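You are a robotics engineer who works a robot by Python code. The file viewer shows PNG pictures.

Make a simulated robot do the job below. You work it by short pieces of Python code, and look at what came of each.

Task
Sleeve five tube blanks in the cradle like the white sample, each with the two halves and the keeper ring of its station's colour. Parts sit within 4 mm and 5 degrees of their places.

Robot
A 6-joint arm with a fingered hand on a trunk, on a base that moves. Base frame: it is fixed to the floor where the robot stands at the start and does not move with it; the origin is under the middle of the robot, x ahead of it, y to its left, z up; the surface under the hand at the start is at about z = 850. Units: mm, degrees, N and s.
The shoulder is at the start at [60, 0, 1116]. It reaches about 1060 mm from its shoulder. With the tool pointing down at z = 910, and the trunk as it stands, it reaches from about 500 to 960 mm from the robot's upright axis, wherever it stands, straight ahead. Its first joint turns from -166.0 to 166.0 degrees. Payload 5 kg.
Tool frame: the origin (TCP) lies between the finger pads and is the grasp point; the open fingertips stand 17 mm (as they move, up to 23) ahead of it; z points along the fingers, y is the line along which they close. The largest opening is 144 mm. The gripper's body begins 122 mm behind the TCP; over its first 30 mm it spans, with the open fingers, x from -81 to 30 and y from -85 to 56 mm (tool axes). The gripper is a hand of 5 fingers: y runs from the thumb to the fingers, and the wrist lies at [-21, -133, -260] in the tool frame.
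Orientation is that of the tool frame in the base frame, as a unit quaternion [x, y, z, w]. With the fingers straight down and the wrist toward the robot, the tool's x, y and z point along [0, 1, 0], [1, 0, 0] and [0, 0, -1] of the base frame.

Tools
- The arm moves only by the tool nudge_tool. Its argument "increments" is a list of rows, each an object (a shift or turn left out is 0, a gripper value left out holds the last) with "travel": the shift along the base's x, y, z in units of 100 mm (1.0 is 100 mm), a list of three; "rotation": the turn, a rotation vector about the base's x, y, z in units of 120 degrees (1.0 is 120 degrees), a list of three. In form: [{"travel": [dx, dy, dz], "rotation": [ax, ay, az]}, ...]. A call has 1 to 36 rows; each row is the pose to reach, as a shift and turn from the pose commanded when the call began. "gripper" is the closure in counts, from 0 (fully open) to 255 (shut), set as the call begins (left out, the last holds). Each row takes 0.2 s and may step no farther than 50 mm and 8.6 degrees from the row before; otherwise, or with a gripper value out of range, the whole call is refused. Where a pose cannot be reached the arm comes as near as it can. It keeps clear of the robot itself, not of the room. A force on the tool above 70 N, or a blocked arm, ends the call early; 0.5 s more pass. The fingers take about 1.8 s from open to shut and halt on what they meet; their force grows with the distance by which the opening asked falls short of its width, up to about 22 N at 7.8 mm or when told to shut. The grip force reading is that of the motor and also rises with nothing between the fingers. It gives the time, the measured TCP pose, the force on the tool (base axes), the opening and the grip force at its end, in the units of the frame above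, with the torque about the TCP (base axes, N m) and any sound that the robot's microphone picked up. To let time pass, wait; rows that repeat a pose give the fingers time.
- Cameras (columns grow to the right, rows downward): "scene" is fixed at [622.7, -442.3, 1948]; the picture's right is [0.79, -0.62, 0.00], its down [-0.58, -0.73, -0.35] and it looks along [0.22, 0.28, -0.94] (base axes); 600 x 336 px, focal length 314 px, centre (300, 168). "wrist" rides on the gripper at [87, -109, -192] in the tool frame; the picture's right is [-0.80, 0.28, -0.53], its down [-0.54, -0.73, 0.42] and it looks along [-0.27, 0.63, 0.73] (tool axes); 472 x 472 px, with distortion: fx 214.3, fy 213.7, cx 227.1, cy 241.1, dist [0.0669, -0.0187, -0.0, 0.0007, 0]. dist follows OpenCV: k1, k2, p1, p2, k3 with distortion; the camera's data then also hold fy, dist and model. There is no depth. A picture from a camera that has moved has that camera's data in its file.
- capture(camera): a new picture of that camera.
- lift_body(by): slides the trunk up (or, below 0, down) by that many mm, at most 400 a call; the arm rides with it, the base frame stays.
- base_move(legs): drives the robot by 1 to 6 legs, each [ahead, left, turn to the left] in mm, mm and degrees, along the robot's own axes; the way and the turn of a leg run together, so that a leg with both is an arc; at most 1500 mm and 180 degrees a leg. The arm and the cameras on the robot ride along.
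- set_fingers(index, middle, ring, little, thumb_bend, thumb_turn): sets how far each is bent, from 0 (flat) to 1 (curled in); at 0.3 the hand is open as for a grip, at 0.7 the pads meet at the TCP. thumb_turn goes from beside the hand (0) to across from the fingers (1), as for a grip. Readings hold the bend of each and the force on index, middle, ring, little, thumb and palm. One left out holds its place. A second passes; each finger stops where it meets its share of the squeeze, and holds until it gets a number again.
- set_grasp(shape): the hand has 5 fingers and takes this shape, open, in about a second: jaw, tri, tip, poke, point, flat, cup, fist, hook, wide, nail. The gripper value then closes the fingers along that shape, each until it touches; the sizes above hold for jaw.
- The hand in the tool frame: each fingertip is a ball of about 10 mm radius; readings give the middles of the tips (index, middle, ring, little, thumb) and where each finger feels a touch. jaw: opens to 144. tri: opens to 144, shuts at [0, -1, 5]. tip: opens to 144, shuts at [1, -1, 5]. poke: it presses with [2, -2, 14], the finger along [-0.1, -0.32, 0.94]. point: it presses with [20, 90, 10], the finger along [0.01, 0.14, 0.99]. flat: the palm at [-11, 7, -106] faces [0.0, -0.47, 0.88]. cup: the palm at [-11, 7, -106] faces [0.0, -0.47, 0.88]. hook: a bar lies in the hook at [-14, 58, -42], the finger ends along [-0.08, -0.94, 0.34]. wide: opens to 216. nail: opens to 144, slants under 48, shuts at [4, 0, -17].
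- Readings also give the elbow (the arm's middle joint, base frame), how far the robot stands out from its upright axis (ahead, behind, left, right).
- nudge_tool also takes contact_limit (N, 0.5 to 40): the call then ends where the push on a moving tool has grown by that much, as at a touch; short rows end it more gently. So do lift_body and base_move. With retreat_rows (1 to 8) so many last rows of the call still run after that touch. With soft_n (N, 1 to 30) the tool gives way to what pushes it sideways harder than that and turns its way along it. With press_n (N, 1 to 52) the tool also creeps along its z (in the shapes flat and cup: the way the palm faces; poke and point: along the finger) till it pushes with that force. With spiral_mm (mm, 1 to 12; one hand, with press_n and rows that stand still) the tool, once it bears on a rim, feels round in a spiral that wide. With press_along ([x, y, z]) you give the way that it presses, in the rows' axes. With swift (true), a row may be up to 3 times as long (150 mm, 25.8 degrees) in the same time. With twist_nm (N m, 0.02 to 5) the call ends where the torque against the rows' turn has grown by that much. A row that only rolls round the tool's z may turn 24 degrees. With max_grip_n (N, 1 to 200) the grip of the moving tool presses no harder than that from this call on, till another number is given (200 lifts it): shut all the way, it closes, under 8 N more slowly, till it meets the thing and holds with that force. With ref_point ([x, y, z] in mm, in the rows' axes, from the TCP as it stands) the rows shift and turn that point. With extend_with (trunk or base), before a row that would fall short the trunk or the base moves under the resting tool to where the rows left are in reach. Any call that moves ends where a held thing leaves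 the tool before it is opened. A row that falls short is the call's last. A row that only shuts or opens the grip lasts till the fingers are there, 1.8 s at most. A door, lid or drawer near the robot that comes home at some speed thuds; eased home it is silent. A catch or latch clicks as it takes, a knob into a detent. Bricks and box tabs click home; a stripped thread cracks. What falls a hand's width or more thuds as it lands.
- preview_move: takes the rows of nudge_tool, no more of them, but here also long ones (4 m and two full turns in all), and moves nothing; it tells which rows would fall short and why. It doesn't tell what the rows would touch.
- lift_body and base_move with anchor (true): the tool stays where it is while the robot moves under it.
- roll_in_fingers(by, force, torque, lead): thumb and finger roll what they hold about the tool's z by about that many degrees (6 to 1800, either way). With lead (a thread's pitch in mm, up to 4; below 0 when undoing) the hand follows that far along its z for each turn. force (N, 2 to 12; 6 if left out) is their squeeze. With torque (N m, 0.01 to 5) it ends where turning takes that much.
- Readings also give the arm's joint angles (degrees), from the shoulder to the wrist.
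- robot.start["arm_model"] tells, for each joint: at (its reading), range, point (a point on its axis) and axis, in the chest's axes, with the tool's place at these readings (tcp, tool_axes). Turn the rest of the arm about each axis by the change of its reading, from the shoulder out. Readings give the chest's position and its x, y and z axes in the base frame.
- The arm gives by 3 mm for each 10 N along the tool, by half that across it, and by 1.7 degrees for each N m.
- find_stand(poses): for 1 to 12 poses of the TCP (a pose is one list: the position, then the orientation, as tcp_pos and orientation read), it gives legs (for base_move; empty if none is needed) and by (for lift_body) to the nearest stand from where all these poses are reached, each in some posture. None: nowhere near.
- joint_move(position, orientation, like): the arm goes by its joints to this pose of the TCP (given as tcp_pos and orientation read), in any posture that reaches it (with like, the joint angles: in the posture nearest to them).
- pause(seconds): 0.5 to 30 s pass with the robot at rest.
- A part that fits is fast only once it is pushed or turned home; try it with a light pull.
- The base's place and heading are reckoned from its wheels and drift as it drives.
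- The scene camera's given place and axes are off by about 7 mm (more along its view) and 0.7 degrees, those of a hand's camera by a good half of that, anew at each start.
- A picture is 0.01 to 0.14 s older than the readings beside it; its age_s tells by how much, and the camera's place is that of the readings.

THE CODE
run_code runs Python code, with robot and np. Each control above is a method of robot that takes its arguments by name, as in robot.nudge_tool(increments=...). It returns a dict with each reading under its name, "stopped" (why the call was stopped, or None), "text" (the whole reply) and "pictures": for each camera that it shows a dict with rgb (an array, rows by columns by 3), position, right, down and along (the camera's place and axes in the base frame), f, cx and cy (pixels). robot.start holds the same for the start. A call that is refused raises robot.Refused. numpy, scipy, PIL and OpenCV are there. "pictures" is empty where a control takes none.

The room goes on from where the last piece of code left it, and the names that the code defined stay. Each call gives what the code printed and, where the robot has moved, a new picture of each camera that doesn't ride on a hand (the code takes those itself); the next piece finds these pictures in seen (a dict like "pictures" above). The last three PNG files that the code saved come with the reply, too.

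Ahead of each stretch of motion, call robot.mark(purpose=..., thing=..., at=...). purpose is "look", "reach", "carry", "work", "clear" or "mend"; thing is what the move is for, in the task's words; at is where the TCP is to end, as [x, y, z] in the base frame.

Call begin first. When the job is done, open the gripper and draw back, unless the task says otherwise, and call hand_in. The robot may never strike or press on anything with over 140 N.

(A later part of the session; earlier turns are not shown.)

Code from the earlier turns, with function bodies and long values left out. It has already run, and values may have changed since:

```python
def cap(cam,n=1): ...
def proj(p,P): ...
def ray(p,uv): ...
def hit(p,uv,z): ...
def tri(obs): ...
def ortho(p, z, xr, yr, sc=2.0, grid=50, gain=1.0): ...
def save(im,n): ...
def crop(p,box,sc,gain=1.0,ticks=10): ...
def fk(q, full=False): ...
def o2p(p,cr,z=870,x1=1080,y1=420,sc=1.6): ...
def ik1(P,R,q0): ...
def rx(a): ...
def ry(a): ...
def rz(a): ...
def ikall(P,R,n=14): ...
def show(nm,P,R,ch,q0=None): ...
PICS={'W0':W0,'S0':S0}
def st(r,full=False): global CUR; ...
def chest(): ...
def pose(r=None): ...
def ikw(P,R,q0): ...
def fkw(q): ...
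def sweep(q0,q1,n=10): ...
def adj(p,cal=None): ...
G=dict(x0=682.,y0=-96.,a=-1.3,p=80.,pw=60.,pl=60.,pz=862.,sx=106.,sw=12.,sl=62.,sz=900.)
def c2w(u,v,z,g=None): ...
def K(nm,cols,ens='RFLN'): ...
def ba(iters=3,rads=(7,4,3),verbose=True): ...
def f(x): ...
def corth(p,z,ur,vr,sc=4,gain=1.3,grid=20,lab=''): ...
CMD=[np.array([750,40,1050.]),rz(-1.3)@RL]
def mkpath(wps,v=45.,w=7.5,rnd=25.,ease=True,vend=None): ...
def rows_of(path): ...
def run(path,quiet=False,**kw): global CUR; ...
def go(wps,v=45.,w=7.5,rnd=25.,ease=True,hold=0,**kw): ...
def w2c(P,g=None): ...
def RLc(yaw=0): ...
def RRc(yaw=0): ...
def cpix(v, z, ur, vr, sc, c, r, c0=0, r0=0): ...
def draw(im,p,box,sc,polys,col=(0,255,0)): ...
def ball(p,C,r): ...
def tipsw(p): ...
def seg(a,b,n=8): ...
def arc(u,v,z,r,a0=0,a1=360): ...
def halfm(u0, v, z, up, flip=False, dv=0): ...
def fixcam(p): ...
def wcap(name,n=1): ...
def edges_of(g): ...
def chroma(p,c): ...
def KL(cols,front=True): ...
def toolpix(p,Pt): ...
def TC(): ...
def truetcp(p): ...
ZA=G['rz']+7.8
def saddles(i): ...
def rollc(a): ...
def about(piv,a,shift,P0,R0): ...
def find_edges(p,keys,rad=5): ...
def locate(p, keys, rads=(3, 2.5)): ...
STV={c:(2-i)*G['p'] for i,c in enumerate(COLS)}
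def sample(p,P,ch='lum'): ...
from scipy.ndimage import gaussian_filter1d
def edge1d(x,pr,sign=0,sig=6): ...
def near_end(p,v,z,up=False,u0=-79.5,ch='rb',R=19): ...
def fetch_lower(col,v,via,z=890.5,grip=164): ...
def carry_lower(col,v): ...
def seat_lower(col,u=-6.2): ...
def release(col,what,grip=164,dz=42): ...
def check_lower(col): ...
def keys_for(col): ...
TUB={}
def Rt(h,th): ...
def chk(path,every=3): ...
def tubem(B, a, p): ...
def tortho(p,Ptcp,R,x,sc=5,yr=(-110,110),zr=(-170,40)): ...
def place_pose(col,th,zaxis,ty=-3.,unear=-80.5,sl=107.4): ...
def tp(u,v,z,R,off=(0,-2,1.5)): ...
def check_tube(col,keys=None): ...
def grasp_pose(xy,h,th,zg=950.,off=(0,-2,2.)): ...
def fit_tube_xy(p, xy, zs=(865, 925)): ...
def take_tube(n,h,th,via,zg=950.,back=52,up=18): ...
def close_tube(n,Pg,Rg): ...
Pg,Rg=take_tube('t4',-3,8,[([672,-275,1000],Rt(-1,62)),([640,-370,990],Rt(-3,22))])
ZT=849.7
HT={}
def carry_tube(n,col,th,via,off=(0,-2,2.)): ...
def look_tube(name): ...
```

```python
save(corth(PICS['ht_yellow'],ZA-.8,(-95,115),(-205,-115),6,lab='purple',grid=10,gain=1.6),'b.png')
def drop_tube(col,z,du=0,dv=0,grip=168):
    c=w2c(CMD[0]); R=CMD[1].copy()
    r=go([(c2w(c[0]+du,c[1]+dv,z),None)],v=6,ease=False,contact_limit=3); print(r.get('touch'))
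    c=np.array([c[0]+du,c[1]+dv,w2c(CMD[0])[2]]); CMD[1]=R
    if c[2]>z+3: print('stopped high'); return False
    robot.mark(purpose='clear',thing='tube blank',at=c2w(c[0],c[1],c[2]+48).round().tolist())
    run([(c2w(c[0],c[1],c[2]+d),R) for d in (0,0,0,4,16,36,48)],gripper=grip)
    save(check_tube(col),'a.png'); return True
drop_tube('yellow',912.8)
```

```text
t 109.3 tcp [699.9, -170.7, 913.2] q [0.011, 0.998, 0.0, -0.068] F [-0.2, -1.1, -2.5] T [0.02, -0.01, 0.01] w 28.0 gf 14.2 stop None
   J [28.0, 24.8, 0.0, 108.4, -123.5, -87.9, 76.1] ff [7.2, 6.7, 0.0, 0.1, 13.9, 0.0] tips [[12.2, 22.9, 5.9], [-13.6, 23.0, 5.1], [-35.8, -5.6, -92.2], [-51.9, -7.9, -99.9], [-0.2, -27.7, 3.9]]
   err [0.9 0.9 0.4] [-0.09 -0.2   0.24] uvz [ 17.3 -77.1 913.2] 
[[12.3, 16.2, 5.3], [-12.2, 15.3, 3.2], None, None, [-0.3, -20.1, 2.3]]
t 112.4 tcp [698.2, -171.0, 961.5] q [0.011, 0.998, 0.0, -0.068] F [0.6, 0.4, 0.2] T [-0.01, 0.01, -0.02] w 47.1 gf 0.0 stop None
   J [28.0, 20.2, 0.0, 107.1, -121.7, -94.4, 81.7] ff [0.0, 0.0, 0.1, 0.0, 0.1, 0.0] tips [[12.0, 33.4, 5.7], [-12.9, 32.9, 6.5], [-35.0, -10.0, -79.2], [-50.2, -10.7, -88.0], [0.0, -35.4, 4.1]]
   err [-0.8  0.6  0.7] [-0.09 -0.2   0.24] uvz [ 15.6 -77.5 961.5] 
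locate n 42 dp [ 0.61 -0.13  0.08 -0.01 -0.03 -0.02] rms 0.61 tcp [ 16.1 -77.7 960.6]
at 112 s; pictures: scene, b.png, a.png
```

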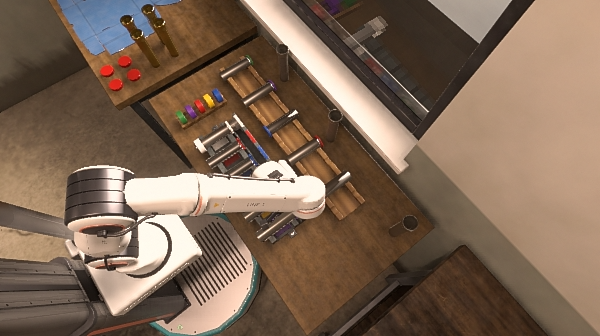

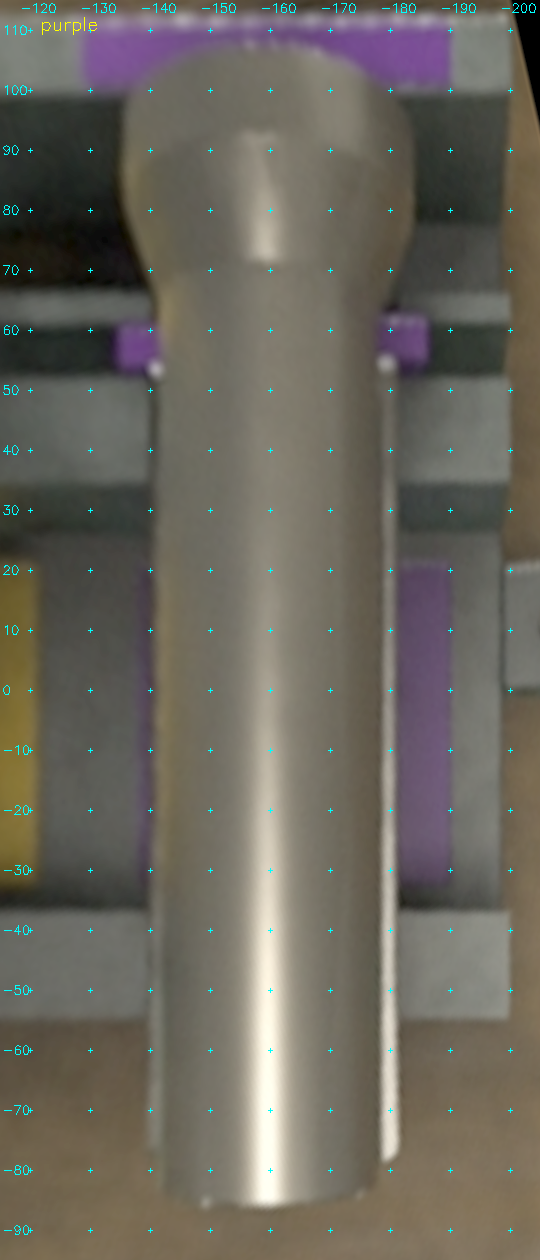

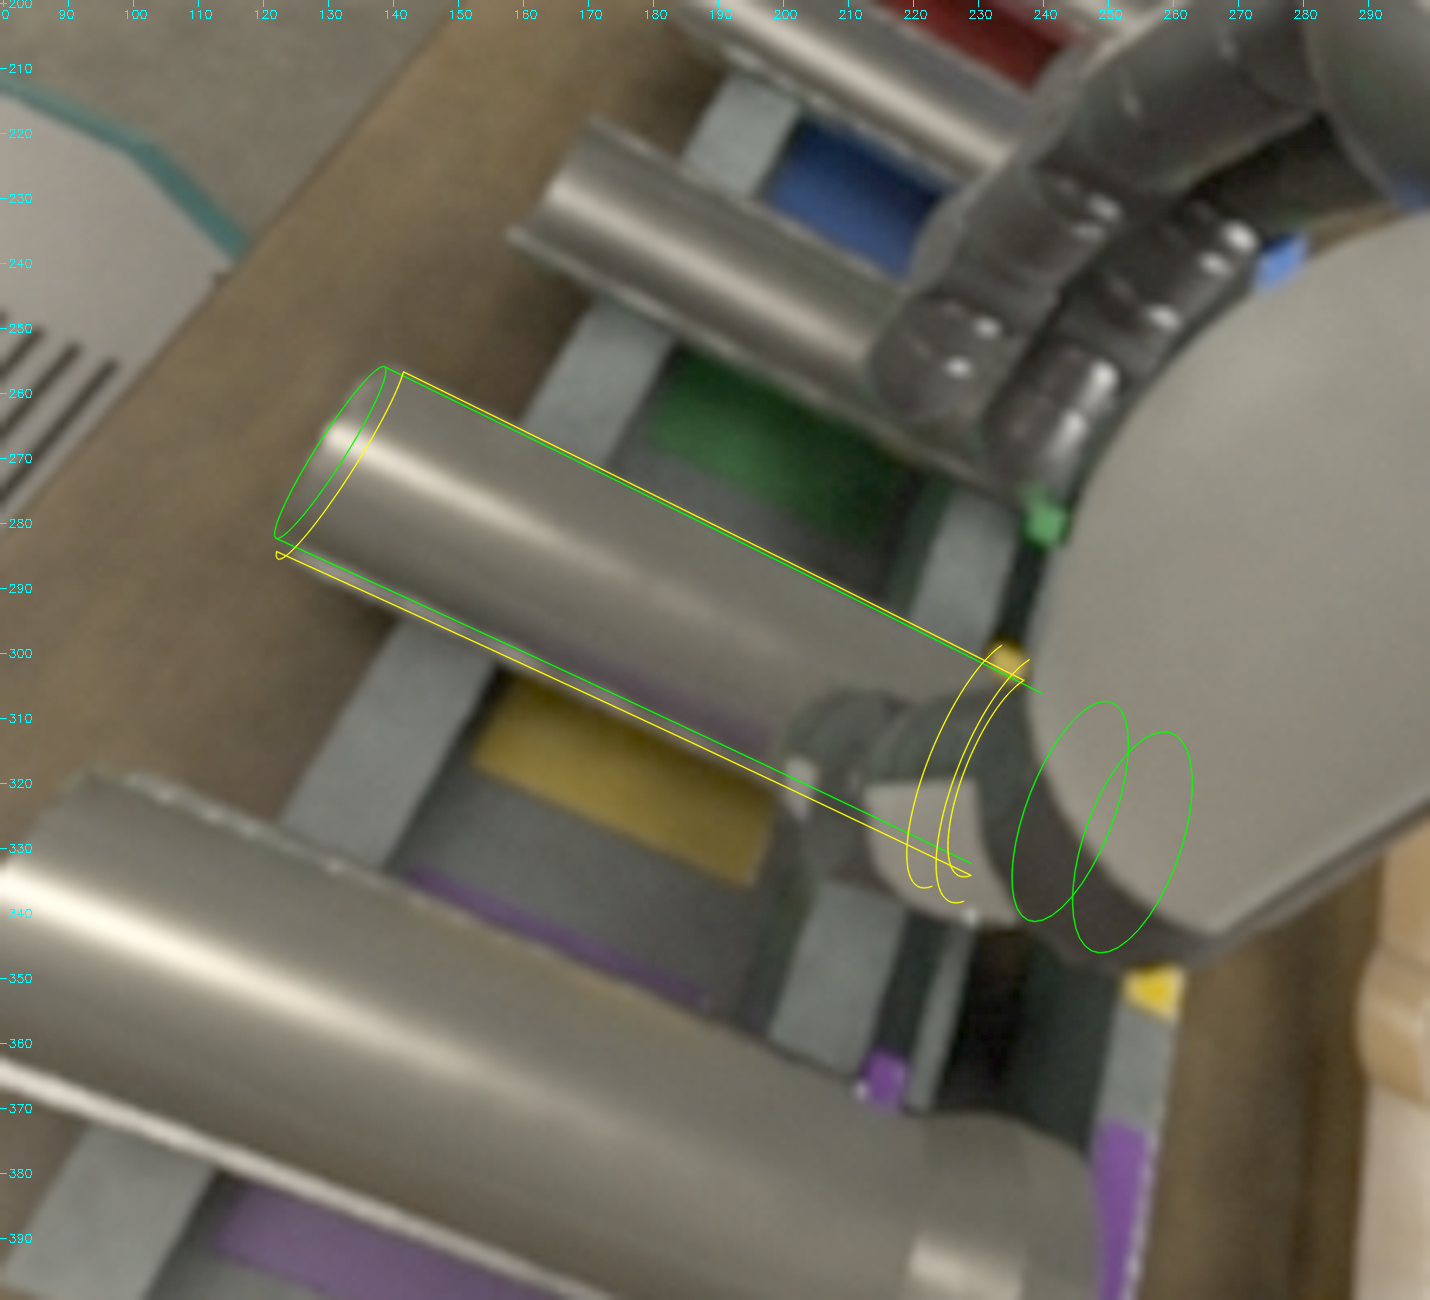

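```python
Pg,Rg=take_tube('t3',-28,10,[([760,-280,1010],Rt(-10,68)),([880,-450,995],Rt(-25,22))])
```

```text
0 [ 706. -183.  966.] [  30.   19.  107. -121.  -93.   79.] cam [ 630. -288. 1165.] wr [ 743. -317. 1224.]
4 [ 763. -283. 1007.] [  43.   14.  109. -111.  -82.   51.] cam [ 591. -362. 1151.] wr [ 659. -399. 1255.]
8 [ 836. -388. 1001.] [ 51.  21. 112. -86. -69.  10.] cam [ 608. -421. 1056.] wr [ 615. -445. 1183.]
12 [ 921. -482.  973.] [ 51.  41. 103. -50. -77. -26.] cam [ 688. -484.  929.] wr [ 638. -485. 1049.]
13 [ 930. -490.  968.] [ 51.  44. 101. -47. -79. -28.] cam [ 699. -490.  916.] wr [ 645. -488. 1034.]
rows 14 min margin 35.3 max err 0.0 max step 11.0
t 116.2 tcp [930.1, -488.1, 967.2] q [0.186, 0.743, -0.157, 0.624] F [0.3, 0.7, 0.7] T [0.0, -0.03, -0.05] w 62.7 gf 0.0 stop None
   J [50.8, 43.4, 0.0, 101.1, -47.0, -78.4, -28.7] ff [0.1, 0.0, 0.0, 0.1, 0.1, 0.1] tips [[12.2, 42.3, 5.9], [-12.9, 42.4, 6.4], [-35.0, -10.0, -79.2], [-50.2, -10.7, -88.0], [-0.2, -43.2, 3.8]]
   err [-0.2  1.4 -1.1] [-0.09 -0.03 -0.17] uvz [ 255.7 -388.4  967.2] 
silhouettes [-16.5  18.5] offset 1.0 width 35.0
at 116 s; pictures: scene, a.png
```

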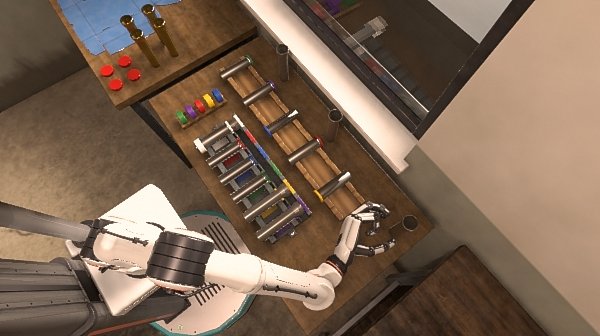

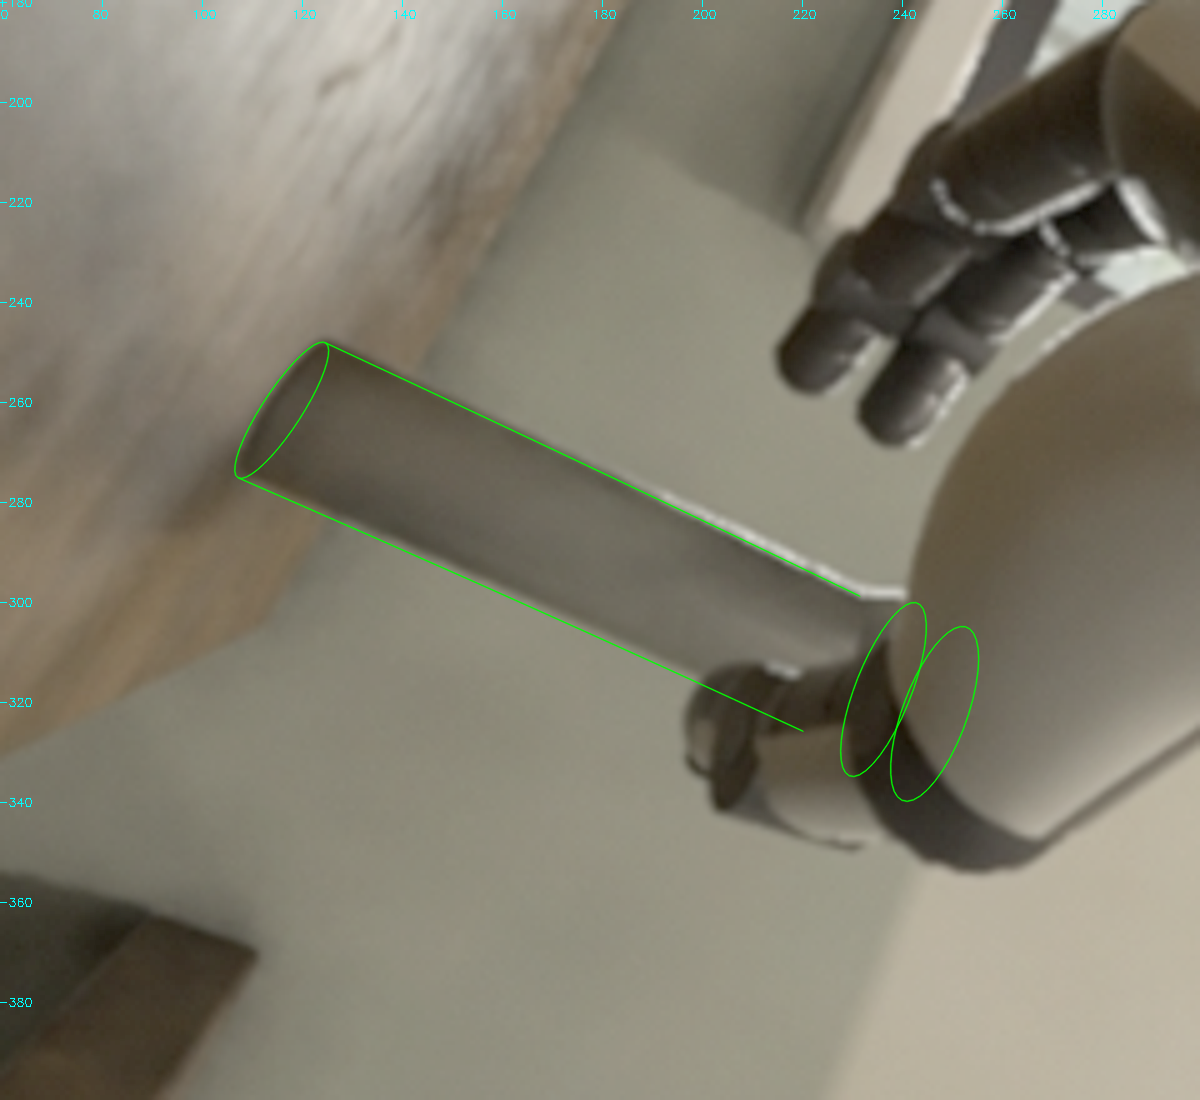

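```python
r=close_tube('t3',Pg,Rg)
if r['finger forces'][4]>10:
    r=carry_tube('t3','green',10,[(Pg+[-4,2,38],Rg),([895,-420,1030],Rt(-20,42)),([760,-215,1015],Rt(-6,85))])
```

```text
t 118.3 tcp [975.5, -513.3, 949.2] q [0.186, 0.743, -0.157, 0.624] F [-0.2, 1.1, 0.0] T [0.01, -0.03, 0.0] w 62.7 gf 0.0 stop None
   J [49.1, 50.8, 0.0, 89.8, -48.1, -75.4, -26.1] ff [0.0, 0.0, 0.0, 0.0, 0.0, 0.0] tips [[12.2, 42.3, 5.9], [-12.9, 42.4, 6.4], [-35.0, -10.0, -79.2], [-50.2, -10.7, -88.0], [-0.2, -43.2, 3.8]]
   err [-0.7  0.6 -1.1] [-0.09 -0.03 -0.17] uvz [ 301.8 -412.4  949.2] 
silhouettes [-16.3  19.1] offset 1.4 width 35.5
t 120.6 tcp [975.6, -513.2, 949.0] q [0.186, 0.743, -0.157, 0.624] F [-0.3, 1.0, 0.5] T [0.09, 0.01, 0.01] w 26.9 gf 14.1 stop None
   J [49.1, 50.9, 0.0, 89.8, -48.2, -75.4, -26.0] ff [9.1, 6.0, 0.0, 0.0, 14.6, 0.0] tips [[11.7, 23.2, 6.3], [-12.0, 23.9, 4.8], [-35.7, -9.2, -86.9], [-51.0, -9.6, -94.9], [0.0, -28.0, 3.4]]
   err [-0.6  0.7 -1.3] [-0.09 -0.03 -0.17] uvz [ 301.9 -412.3  949. ] 
[[12.5, 15.5, 6.0], [-12.1, 15.4, 3.0], None, None, [-0.1, -19.5, 3.9]]
0 [ 975. -513.  966.] [ 49.  49.  91. -49. -75. -25.] cam [ 743. -513.  914.] wr [ 689. -512. 1032.]
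4 [ 923. -454. 1015.] [ 49.  32.  97. -78. -67.   5.] cam [ 688. -472. 1037.] wr [ 675. -492. 1165.]
8 [ 854. -358. 1025.] [  44.   22.   98. -104.  -75.   42.] cam [ 650. -411. 1135.] wr [ 692. -445. 1253.]
12 [ 777. -240. 1017.] [  35.   18.  101. -116.  -90.   72.] cam [ 644. -330. 1191.] wr [ 734. -366. 1278.]
16 [ 715. -119.  979.] [  22.   17.  109. -119.  -92.   86.] cam [ 646. -224. 1180.] wr [ 760. -253. 1235.]
19 [702. -92. 927.] [  19.   21.  112. -121.  -85.   83.] cam [ 647. -199. 1131.] wr [ 764. -226. 1180.]
rows 20 min margin 34.9 max err 0.0 max step 10.9
plain end [[975.0, -516.0, 867.0], [942.0, -487.0, 900.0], [892.0, -444.0, 921.0], [842.0, -398.0, 943.0], [787.0, -342.0, 954.0], [734.0, -285.0, 966.0], [685.0, -230.0, 981.0], [647.0, -174.0, 982.0], [616.0, -116.0, 972.0], [603.0, -91.0, 936.0]]
t 125.8 tcp [700.6, -91.3, 925.1] q [0.012, 0.996, 0.002, -0.084] F [0.5, 1.0, -2.9] T [0.06, -0.01, 0.0] w 26.8 gf 14.2 stop None
   J [19.3, 20.9, 0.0, 112.5, -121.1, -85.0, 81.8] ff [8.2, 5.8, 0.0, 0.0, 14.2, 0.0] tips [[11.7, 23.2, 6.3], [-12.0, 23.9, 4.8], [-35.9, -6.1, -93.5], [-52.6, -8.0, -99.8], [0.0, -28.0, 3.4]]
   err [-1.5  0.3 -2. ] [ 0.1  -0.36  0.1 ] uvz [ 16.    2.3 925.1] 
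[[11.8, 15.7, 7.1], [-12.6, 16.4, 4.3], None, None, [0.0, -18.7, 3.6]]
locate n 41 dp [ 0.31 -0.15 -0.04 -0.01 -0.01 -0.02] rms 0.77 tcp [ 16.4   2.1 925.5]
model end [-8.280e+01 -1.000e-01  9.229e+02] grip [1.610e+01 1.000e-01 9.235e+02] cmd [ 17.5   2.  927.1]
at 126 s; pictures: scene, b.png, a.png
```

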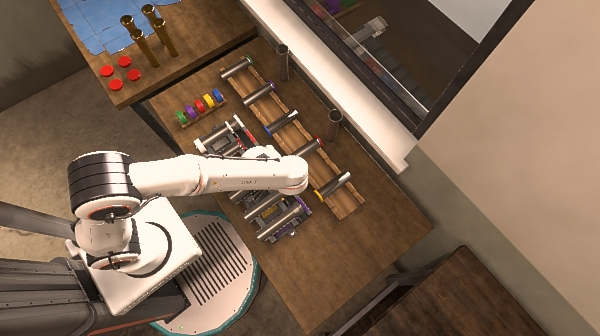

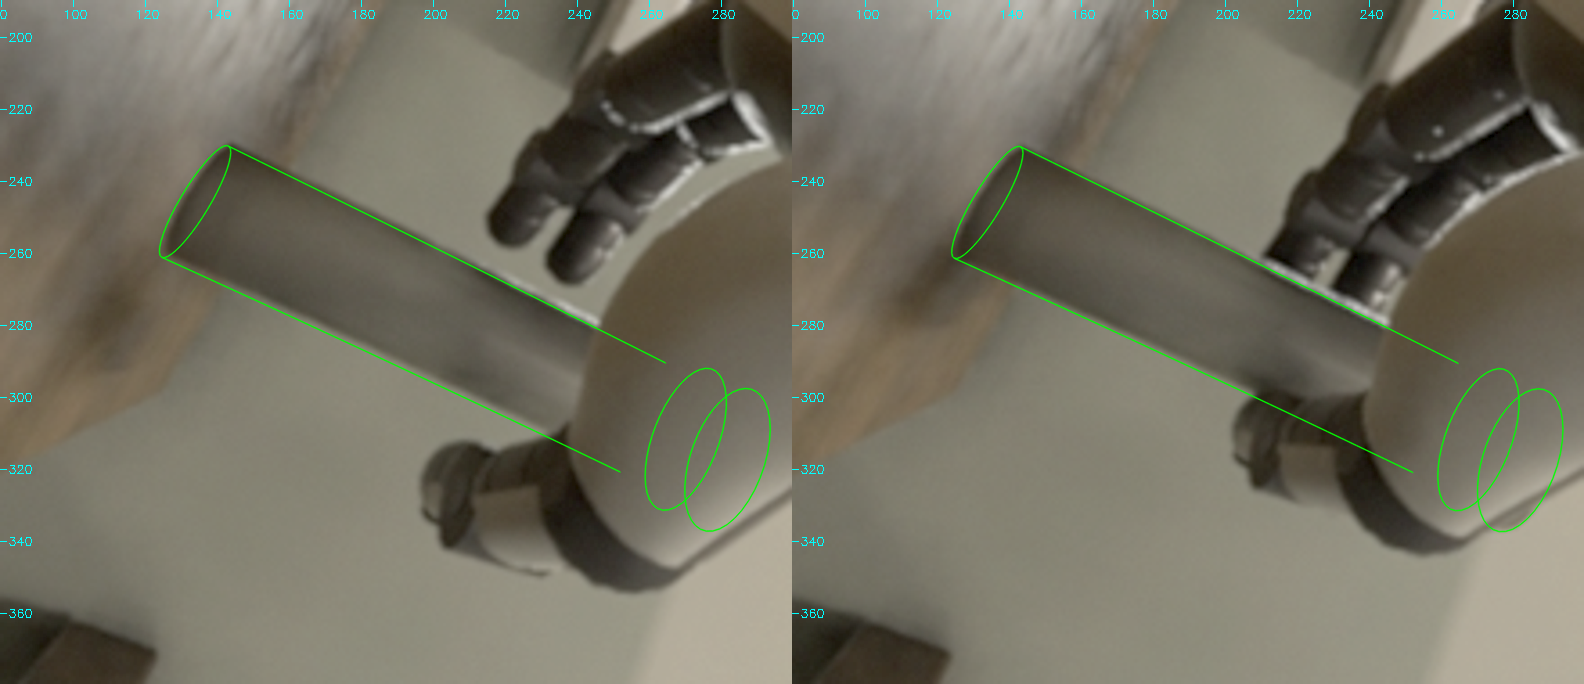

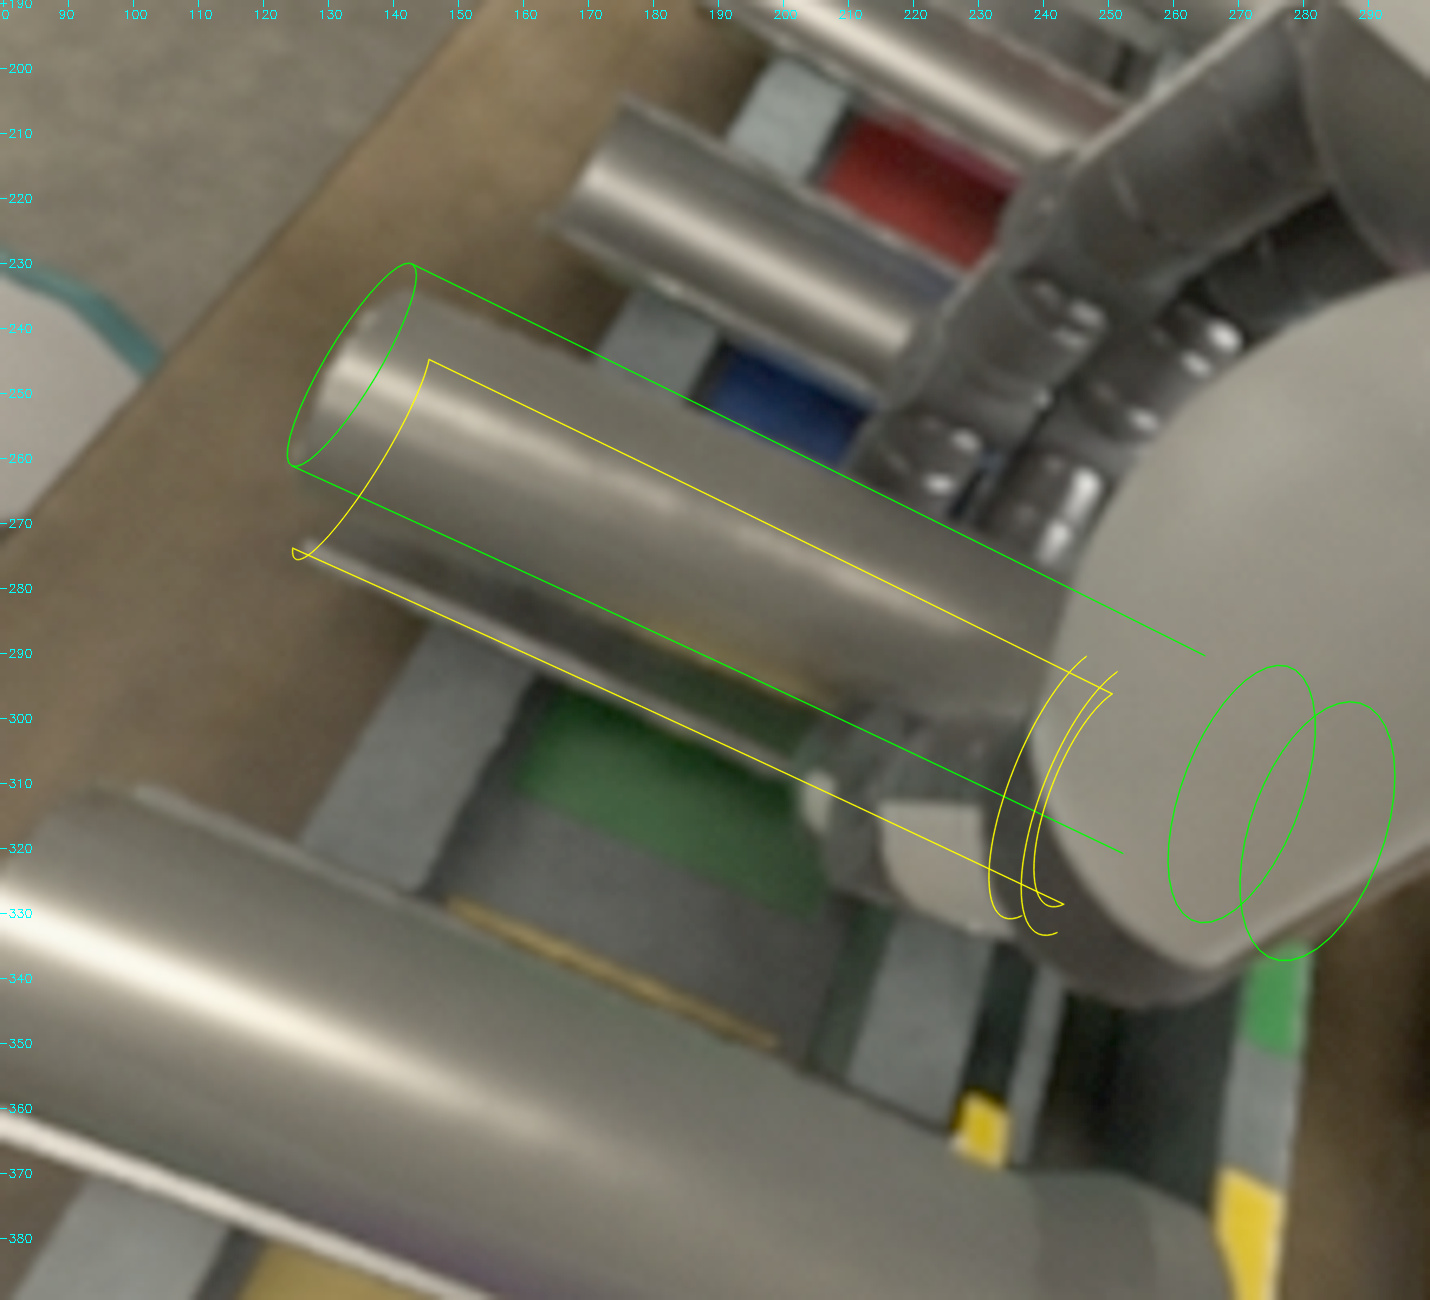

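```python
c=w2c(CMD[0]); R2=Rt(G['a'],103.5)
r=go([(c2w(c[0]-1.5,c[1],913.5),R2)],v=6,w=2.5,ease=False,contact_limit=3); print(r.get('touch'))
if not r['stopped'] or r['tcp_pos'][2]<917:
    c=w2c(CMD[0]); robot.mark(purpose='clear',thing='tube blank',at=c2w(c[0],c[1],c[2]+48).round().tolist())
    run([(c2w(c[0],c[1],c[2]+d),R2) for d in (0,0,0,4,16,36,48)],gripper=168)
save(check_tube('green'),'a.png')
save(corth(PICS['ct_green'],ZA-.8,(-95,115),(-125,-35),6,lab='yellow',grid=10,gain=1.6),'b.png')
```

```text
t 126.8 tcp [699.9, -89.8, 912.6] q [0.013, 0.993, 0.002, -0.117] F [-0.4, 0.4, -2.6] T [-0.02, 0.03, 0.01] w 26.8 gf 13.7 stop None
   J [18.7, 24.4, 0.0, 110.2, -121.6, -86.6, 84.9] ff [8.1, 6.0, 0.0, 0.0, 14.2, 0.0] tips [[11.7, 23.2, 6.3], [-12.0, 23.9, 4.8], [-35.9, -6.1, -93.5], [-52.6, -8.0, -99.8], [0.0, -28.0, 3.4]]
   err [-0.7  1.8 -0.9] [ 0.05 -0.06 -0.01] uvz [ 15.2   3.8 912.6] 
[[12.1, 15.8, 6.8], [-11.6, 16.0, 3.1], None, None, [-0.2, -19.5, 3.5]]
t 129.7 tcp [699.5, -92.0, 960.6] q [0.013, 0.993, 0.002, -0.116] F [-0.4, 0.1, -0.3] T [0.06, -0.02, 0.05] w 47.8 gf 0.1 stop None
   J [18.8, 19.9, 0.0, 108.7, -120.0, -93.0, 90.6] ff [0.0, 0.0, 0.0, 0.0, 0.0, 0.1] tips [[13.4, 34.8, 5.2], [-12.1, 34.0, 5.6], [-35.5, -9.8, -78.9], [-51.4, -12.2, -88.1], [0.0, -36.5, 5.1]]
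   err [-1.1 -0.4 -0.9] [ 0.05 -0.17 -0.01] uvz [ 14.9   1.5 960.6] 
locate n 47 dp [ 0.63 -0.04  0.26 -0.   -0.03 -0.01] rms 1.17 tcp [ 15.8   1.1 960.8]
at 130 s; pictures: scene, a.png, b.png
```

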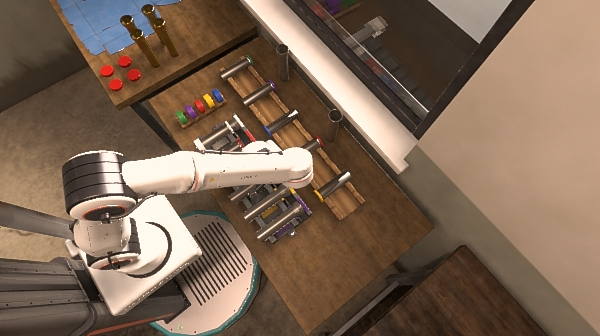

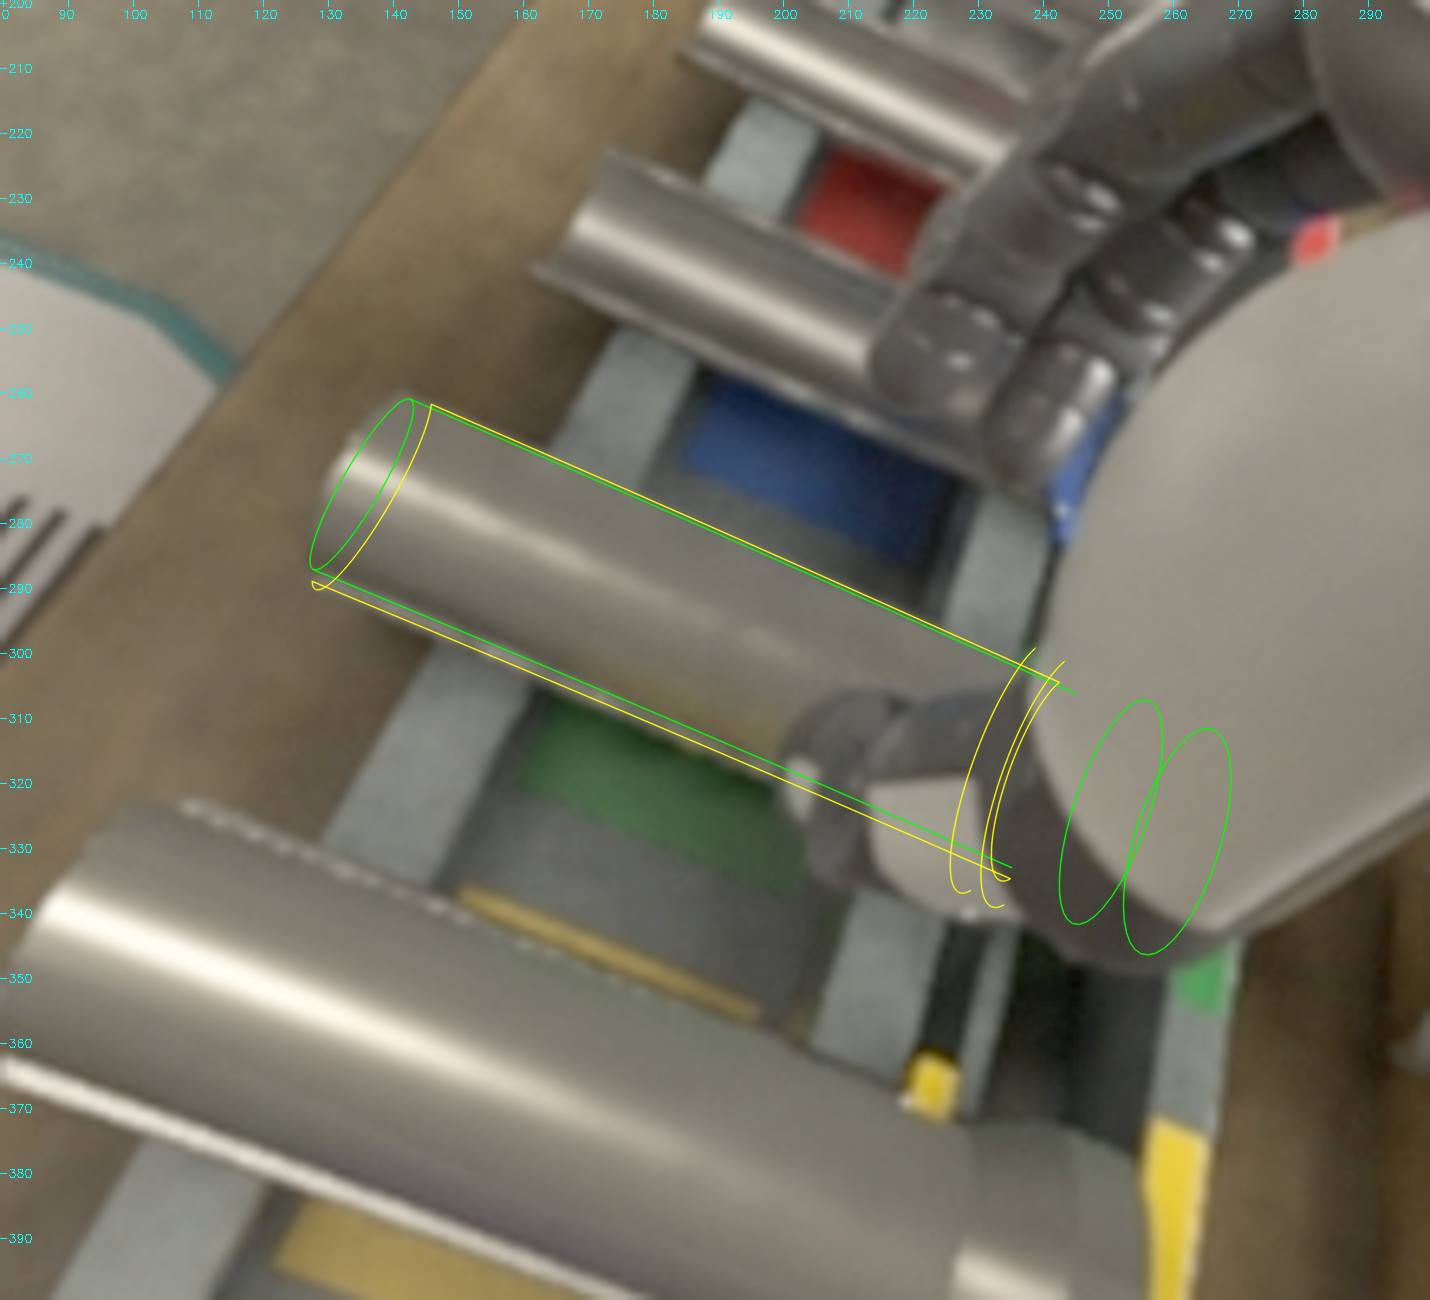

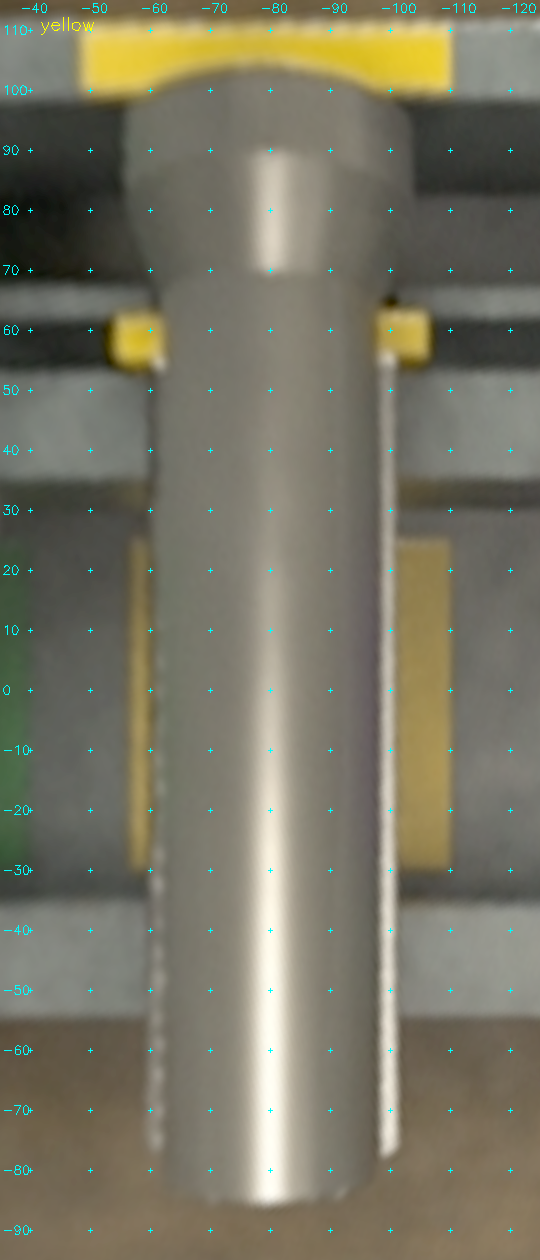

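```python
def uprofile(v,vv,z,ur):
    us=np.arange(*ur,.5); return us,sample(PICS[v],c2w(us[:,None]+0*np.arange(-10,10,2.),vv+np.arange(-10,10,2.)+0*us[:,None],np.full((len(us),10),float(z)))).mean(1)
save(np.hstack([corth(PICS[v],960,(330,520),(100,200),4,lab=v,grid=10,gain=1.1) for v in ['S0','W0','W1','g_blue']]),'a.png')
for v in ['S0','W0','W1','g_blue']: print(v,w2c(adj(PICS[v])['position']).round())
print(w2c(TUB['t1']),w2c(TUB['t2']))
p=PICS['g_blue']; box=(240,330,472,472); im=crop(p,box,6,1.6,ticks=20); draw(im,p,box,6,tubem(np.r_[TUB['t1'][:2],ZT],[0,0,1],p)); save(im,'b.png')
for v,n in [('g_blue','t1'),('W1','t1'),('W0','t1'),('W1','t2'),('g_green','t2'),('g_purple','t2')]:
    print(v,n,end=' '); o,e=fit_tube_xy(PICS[v],TUB[n],(875,935)); print('    e',e.round(2))
```

```text
S0 [ -57. -357. 1945.]
W0 [-252.   71. 1292.]
W1 [ -11.   11. 1292.]
g_blue [ 149.  278. 1083.]
[ 371.85011787  323.03010853 1023.5       ] [ 353.82256667   -4.94518687 1023.5       ]
g_blue t1 silhouettes [-17.4  18.1] offset 0.4 width 35.5
    e [-0.17  0.98  0.  ]
W1 t1 silhouettes [-15.4  18.3] offset 1.4 width 33.7
    e [-0.61  0.79  0.  ]
W0 t1 silhouettes [-15.8  17.9] offset 1.1 width 33.7
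    e [-0.35  0.94  0.  ]
W1 t2 silhouettes [-18.  19.] offset 0.5 width 37.0
    e [0.07 1.   0.  ]
g_green t2 silhouettes [-18.   17.9] offset -0.0 width 35.9
    e [-0.12  0.99  0.  ]
g_purple t2 silhouettes [-16.8  14.4] offset -1.2 width 31.3
    e [-0.65  0.76  0.  ]
at 130 s; pictures: a.png, b.png
```

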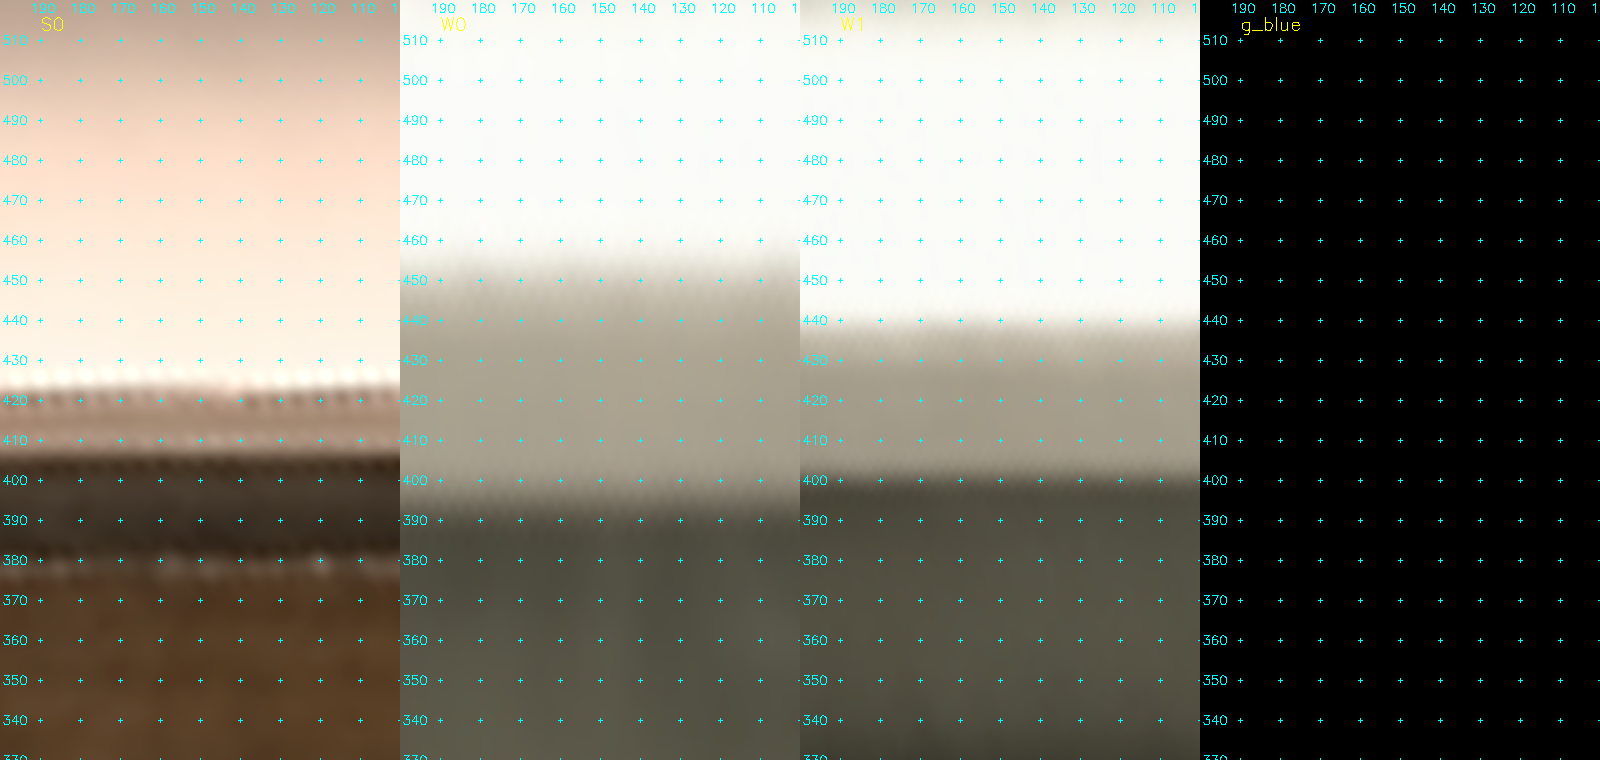

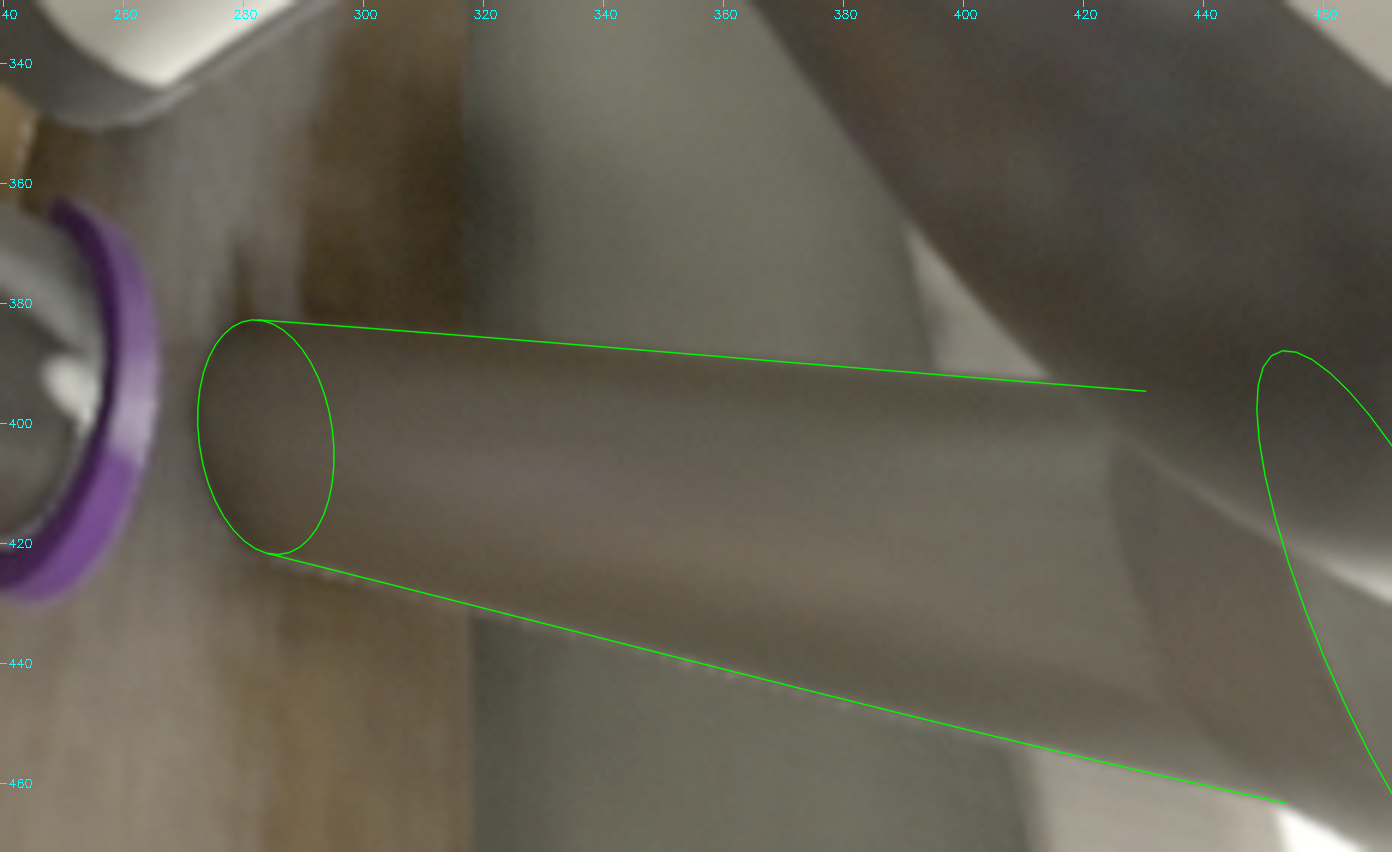

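```python
TUB['t1']=TUB['t1']+[-1,.3,0]; TUB['t2']=np.array([1038.8,-107.0,1023.5])
OFF2=(0,-1.8,1.0)
def take_tube(n,h,th,via,zg=948.,back=45,up=50):
    Pg,Rg=grasp_pose(TUB[n],h,th,zg,OFF2); pre=Pg+rz(h)@np.array([-back,0,up])
    path=mkpath(via+[(pre,Rg)],v=45,w=7.5,rnd=40); chk(path,2)
    robot.mark(purpose='reach',thing='tube blank',at=Pg.round().tolist())
    r=run(path,gripper=134)
    p=wcap('p_'+n); fit_tube_xy(p,TUB[n],(905,950))
    box=(0,100,340,420); im=crop(p,box,4,1.6,ticks=20); draw(im,p,box,4,tubem(np.r_[TUB[n][:2],ZT],[0,0,1],p)); save(im,'a.png')
    return Pg,Rg
Pg,Rg=take_tube('t2',-9,13,[([800,-95,1020],Rt(-4,65)),([940,-95,1015],Rt(-8,22))])
```

```text
0 [709. -92. 967.] [  19.   18.  109. -120.  -91.   89.] cam [ 654. -199. 1171.] wr [ 772. -227. 1219.]
2 [744. -93. 987.] [  20.   12.  113. -118.  -82.   77.] cam [ 641. -197. 1174.] wr [ 744. -225. 1249.]
4 [ 782.  -94. 1010.] [  21.    7.  117. -112.  -72.   61.] cam [ 633. -194. 1165.] wr [ 713. -223. 1263.]
6 [ 826.  -95. 1019.] [  21.    5.  122. -102.  -62.   40.] cam [ 640. -189. 1134.] wr [ 692. -216. 1249.]
8 [ 874.  -95. 1017.] [ 20.   7. 126. -84. -55.  12.] cam [ 663. -182. 1083.] wr [ 683. -207. 1209.]
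10 [ 921.  -95. 1016.] [ 19.  13. 128. -58. -57. -17.] cam [ 699. -176. 1028.] wr [ 686. -198. 1156.]
12 [ 981.  -97. 1002.] [ 17.  25. 123. -38. -67. -36.] cam [ 759. -173.  968.] wr [ 718. -191. 1090.]
13 [994. -98. 998.] [ 16.  28. 121. -35. -69. -38.] cam [ 773. -173.  957.] wr [ 727. -191. 1077.]
rows 14 min margin 19.1 max err 0.0 max step 15.1
t 132.9 tcp [994.3, -99.0, 994.6] q [0.062, 0.779, -0.05, 0.622] F [0.1, 0.4, 0.2] T [-0.03, 0.02, -0.01] w 65.4 gf 0.0 stop None
   J [16.3, 28.1, 0.0, 121.6, -33.8, -70.0, -38.7] ff [0.1, 0.0, 0.1, 0.0, 0.0, 0.1] tips [[12.9, 44.0, 6.2], [-11.3, 44.2, 6.1], [-35.5, -9.8, -78.9], [-51.4, -12.2, -88.1], [-0.5, -46.4, 5.2]]
   err [ 0.6 -1.  -3.6] [-0.08 -0.21 -0.14] uvz [309.8   2.2 994.6] 
silhouettes [-17.6  17.2] offset -0.2 width 34.8
at 133 s; pictures: scene, a.png
```

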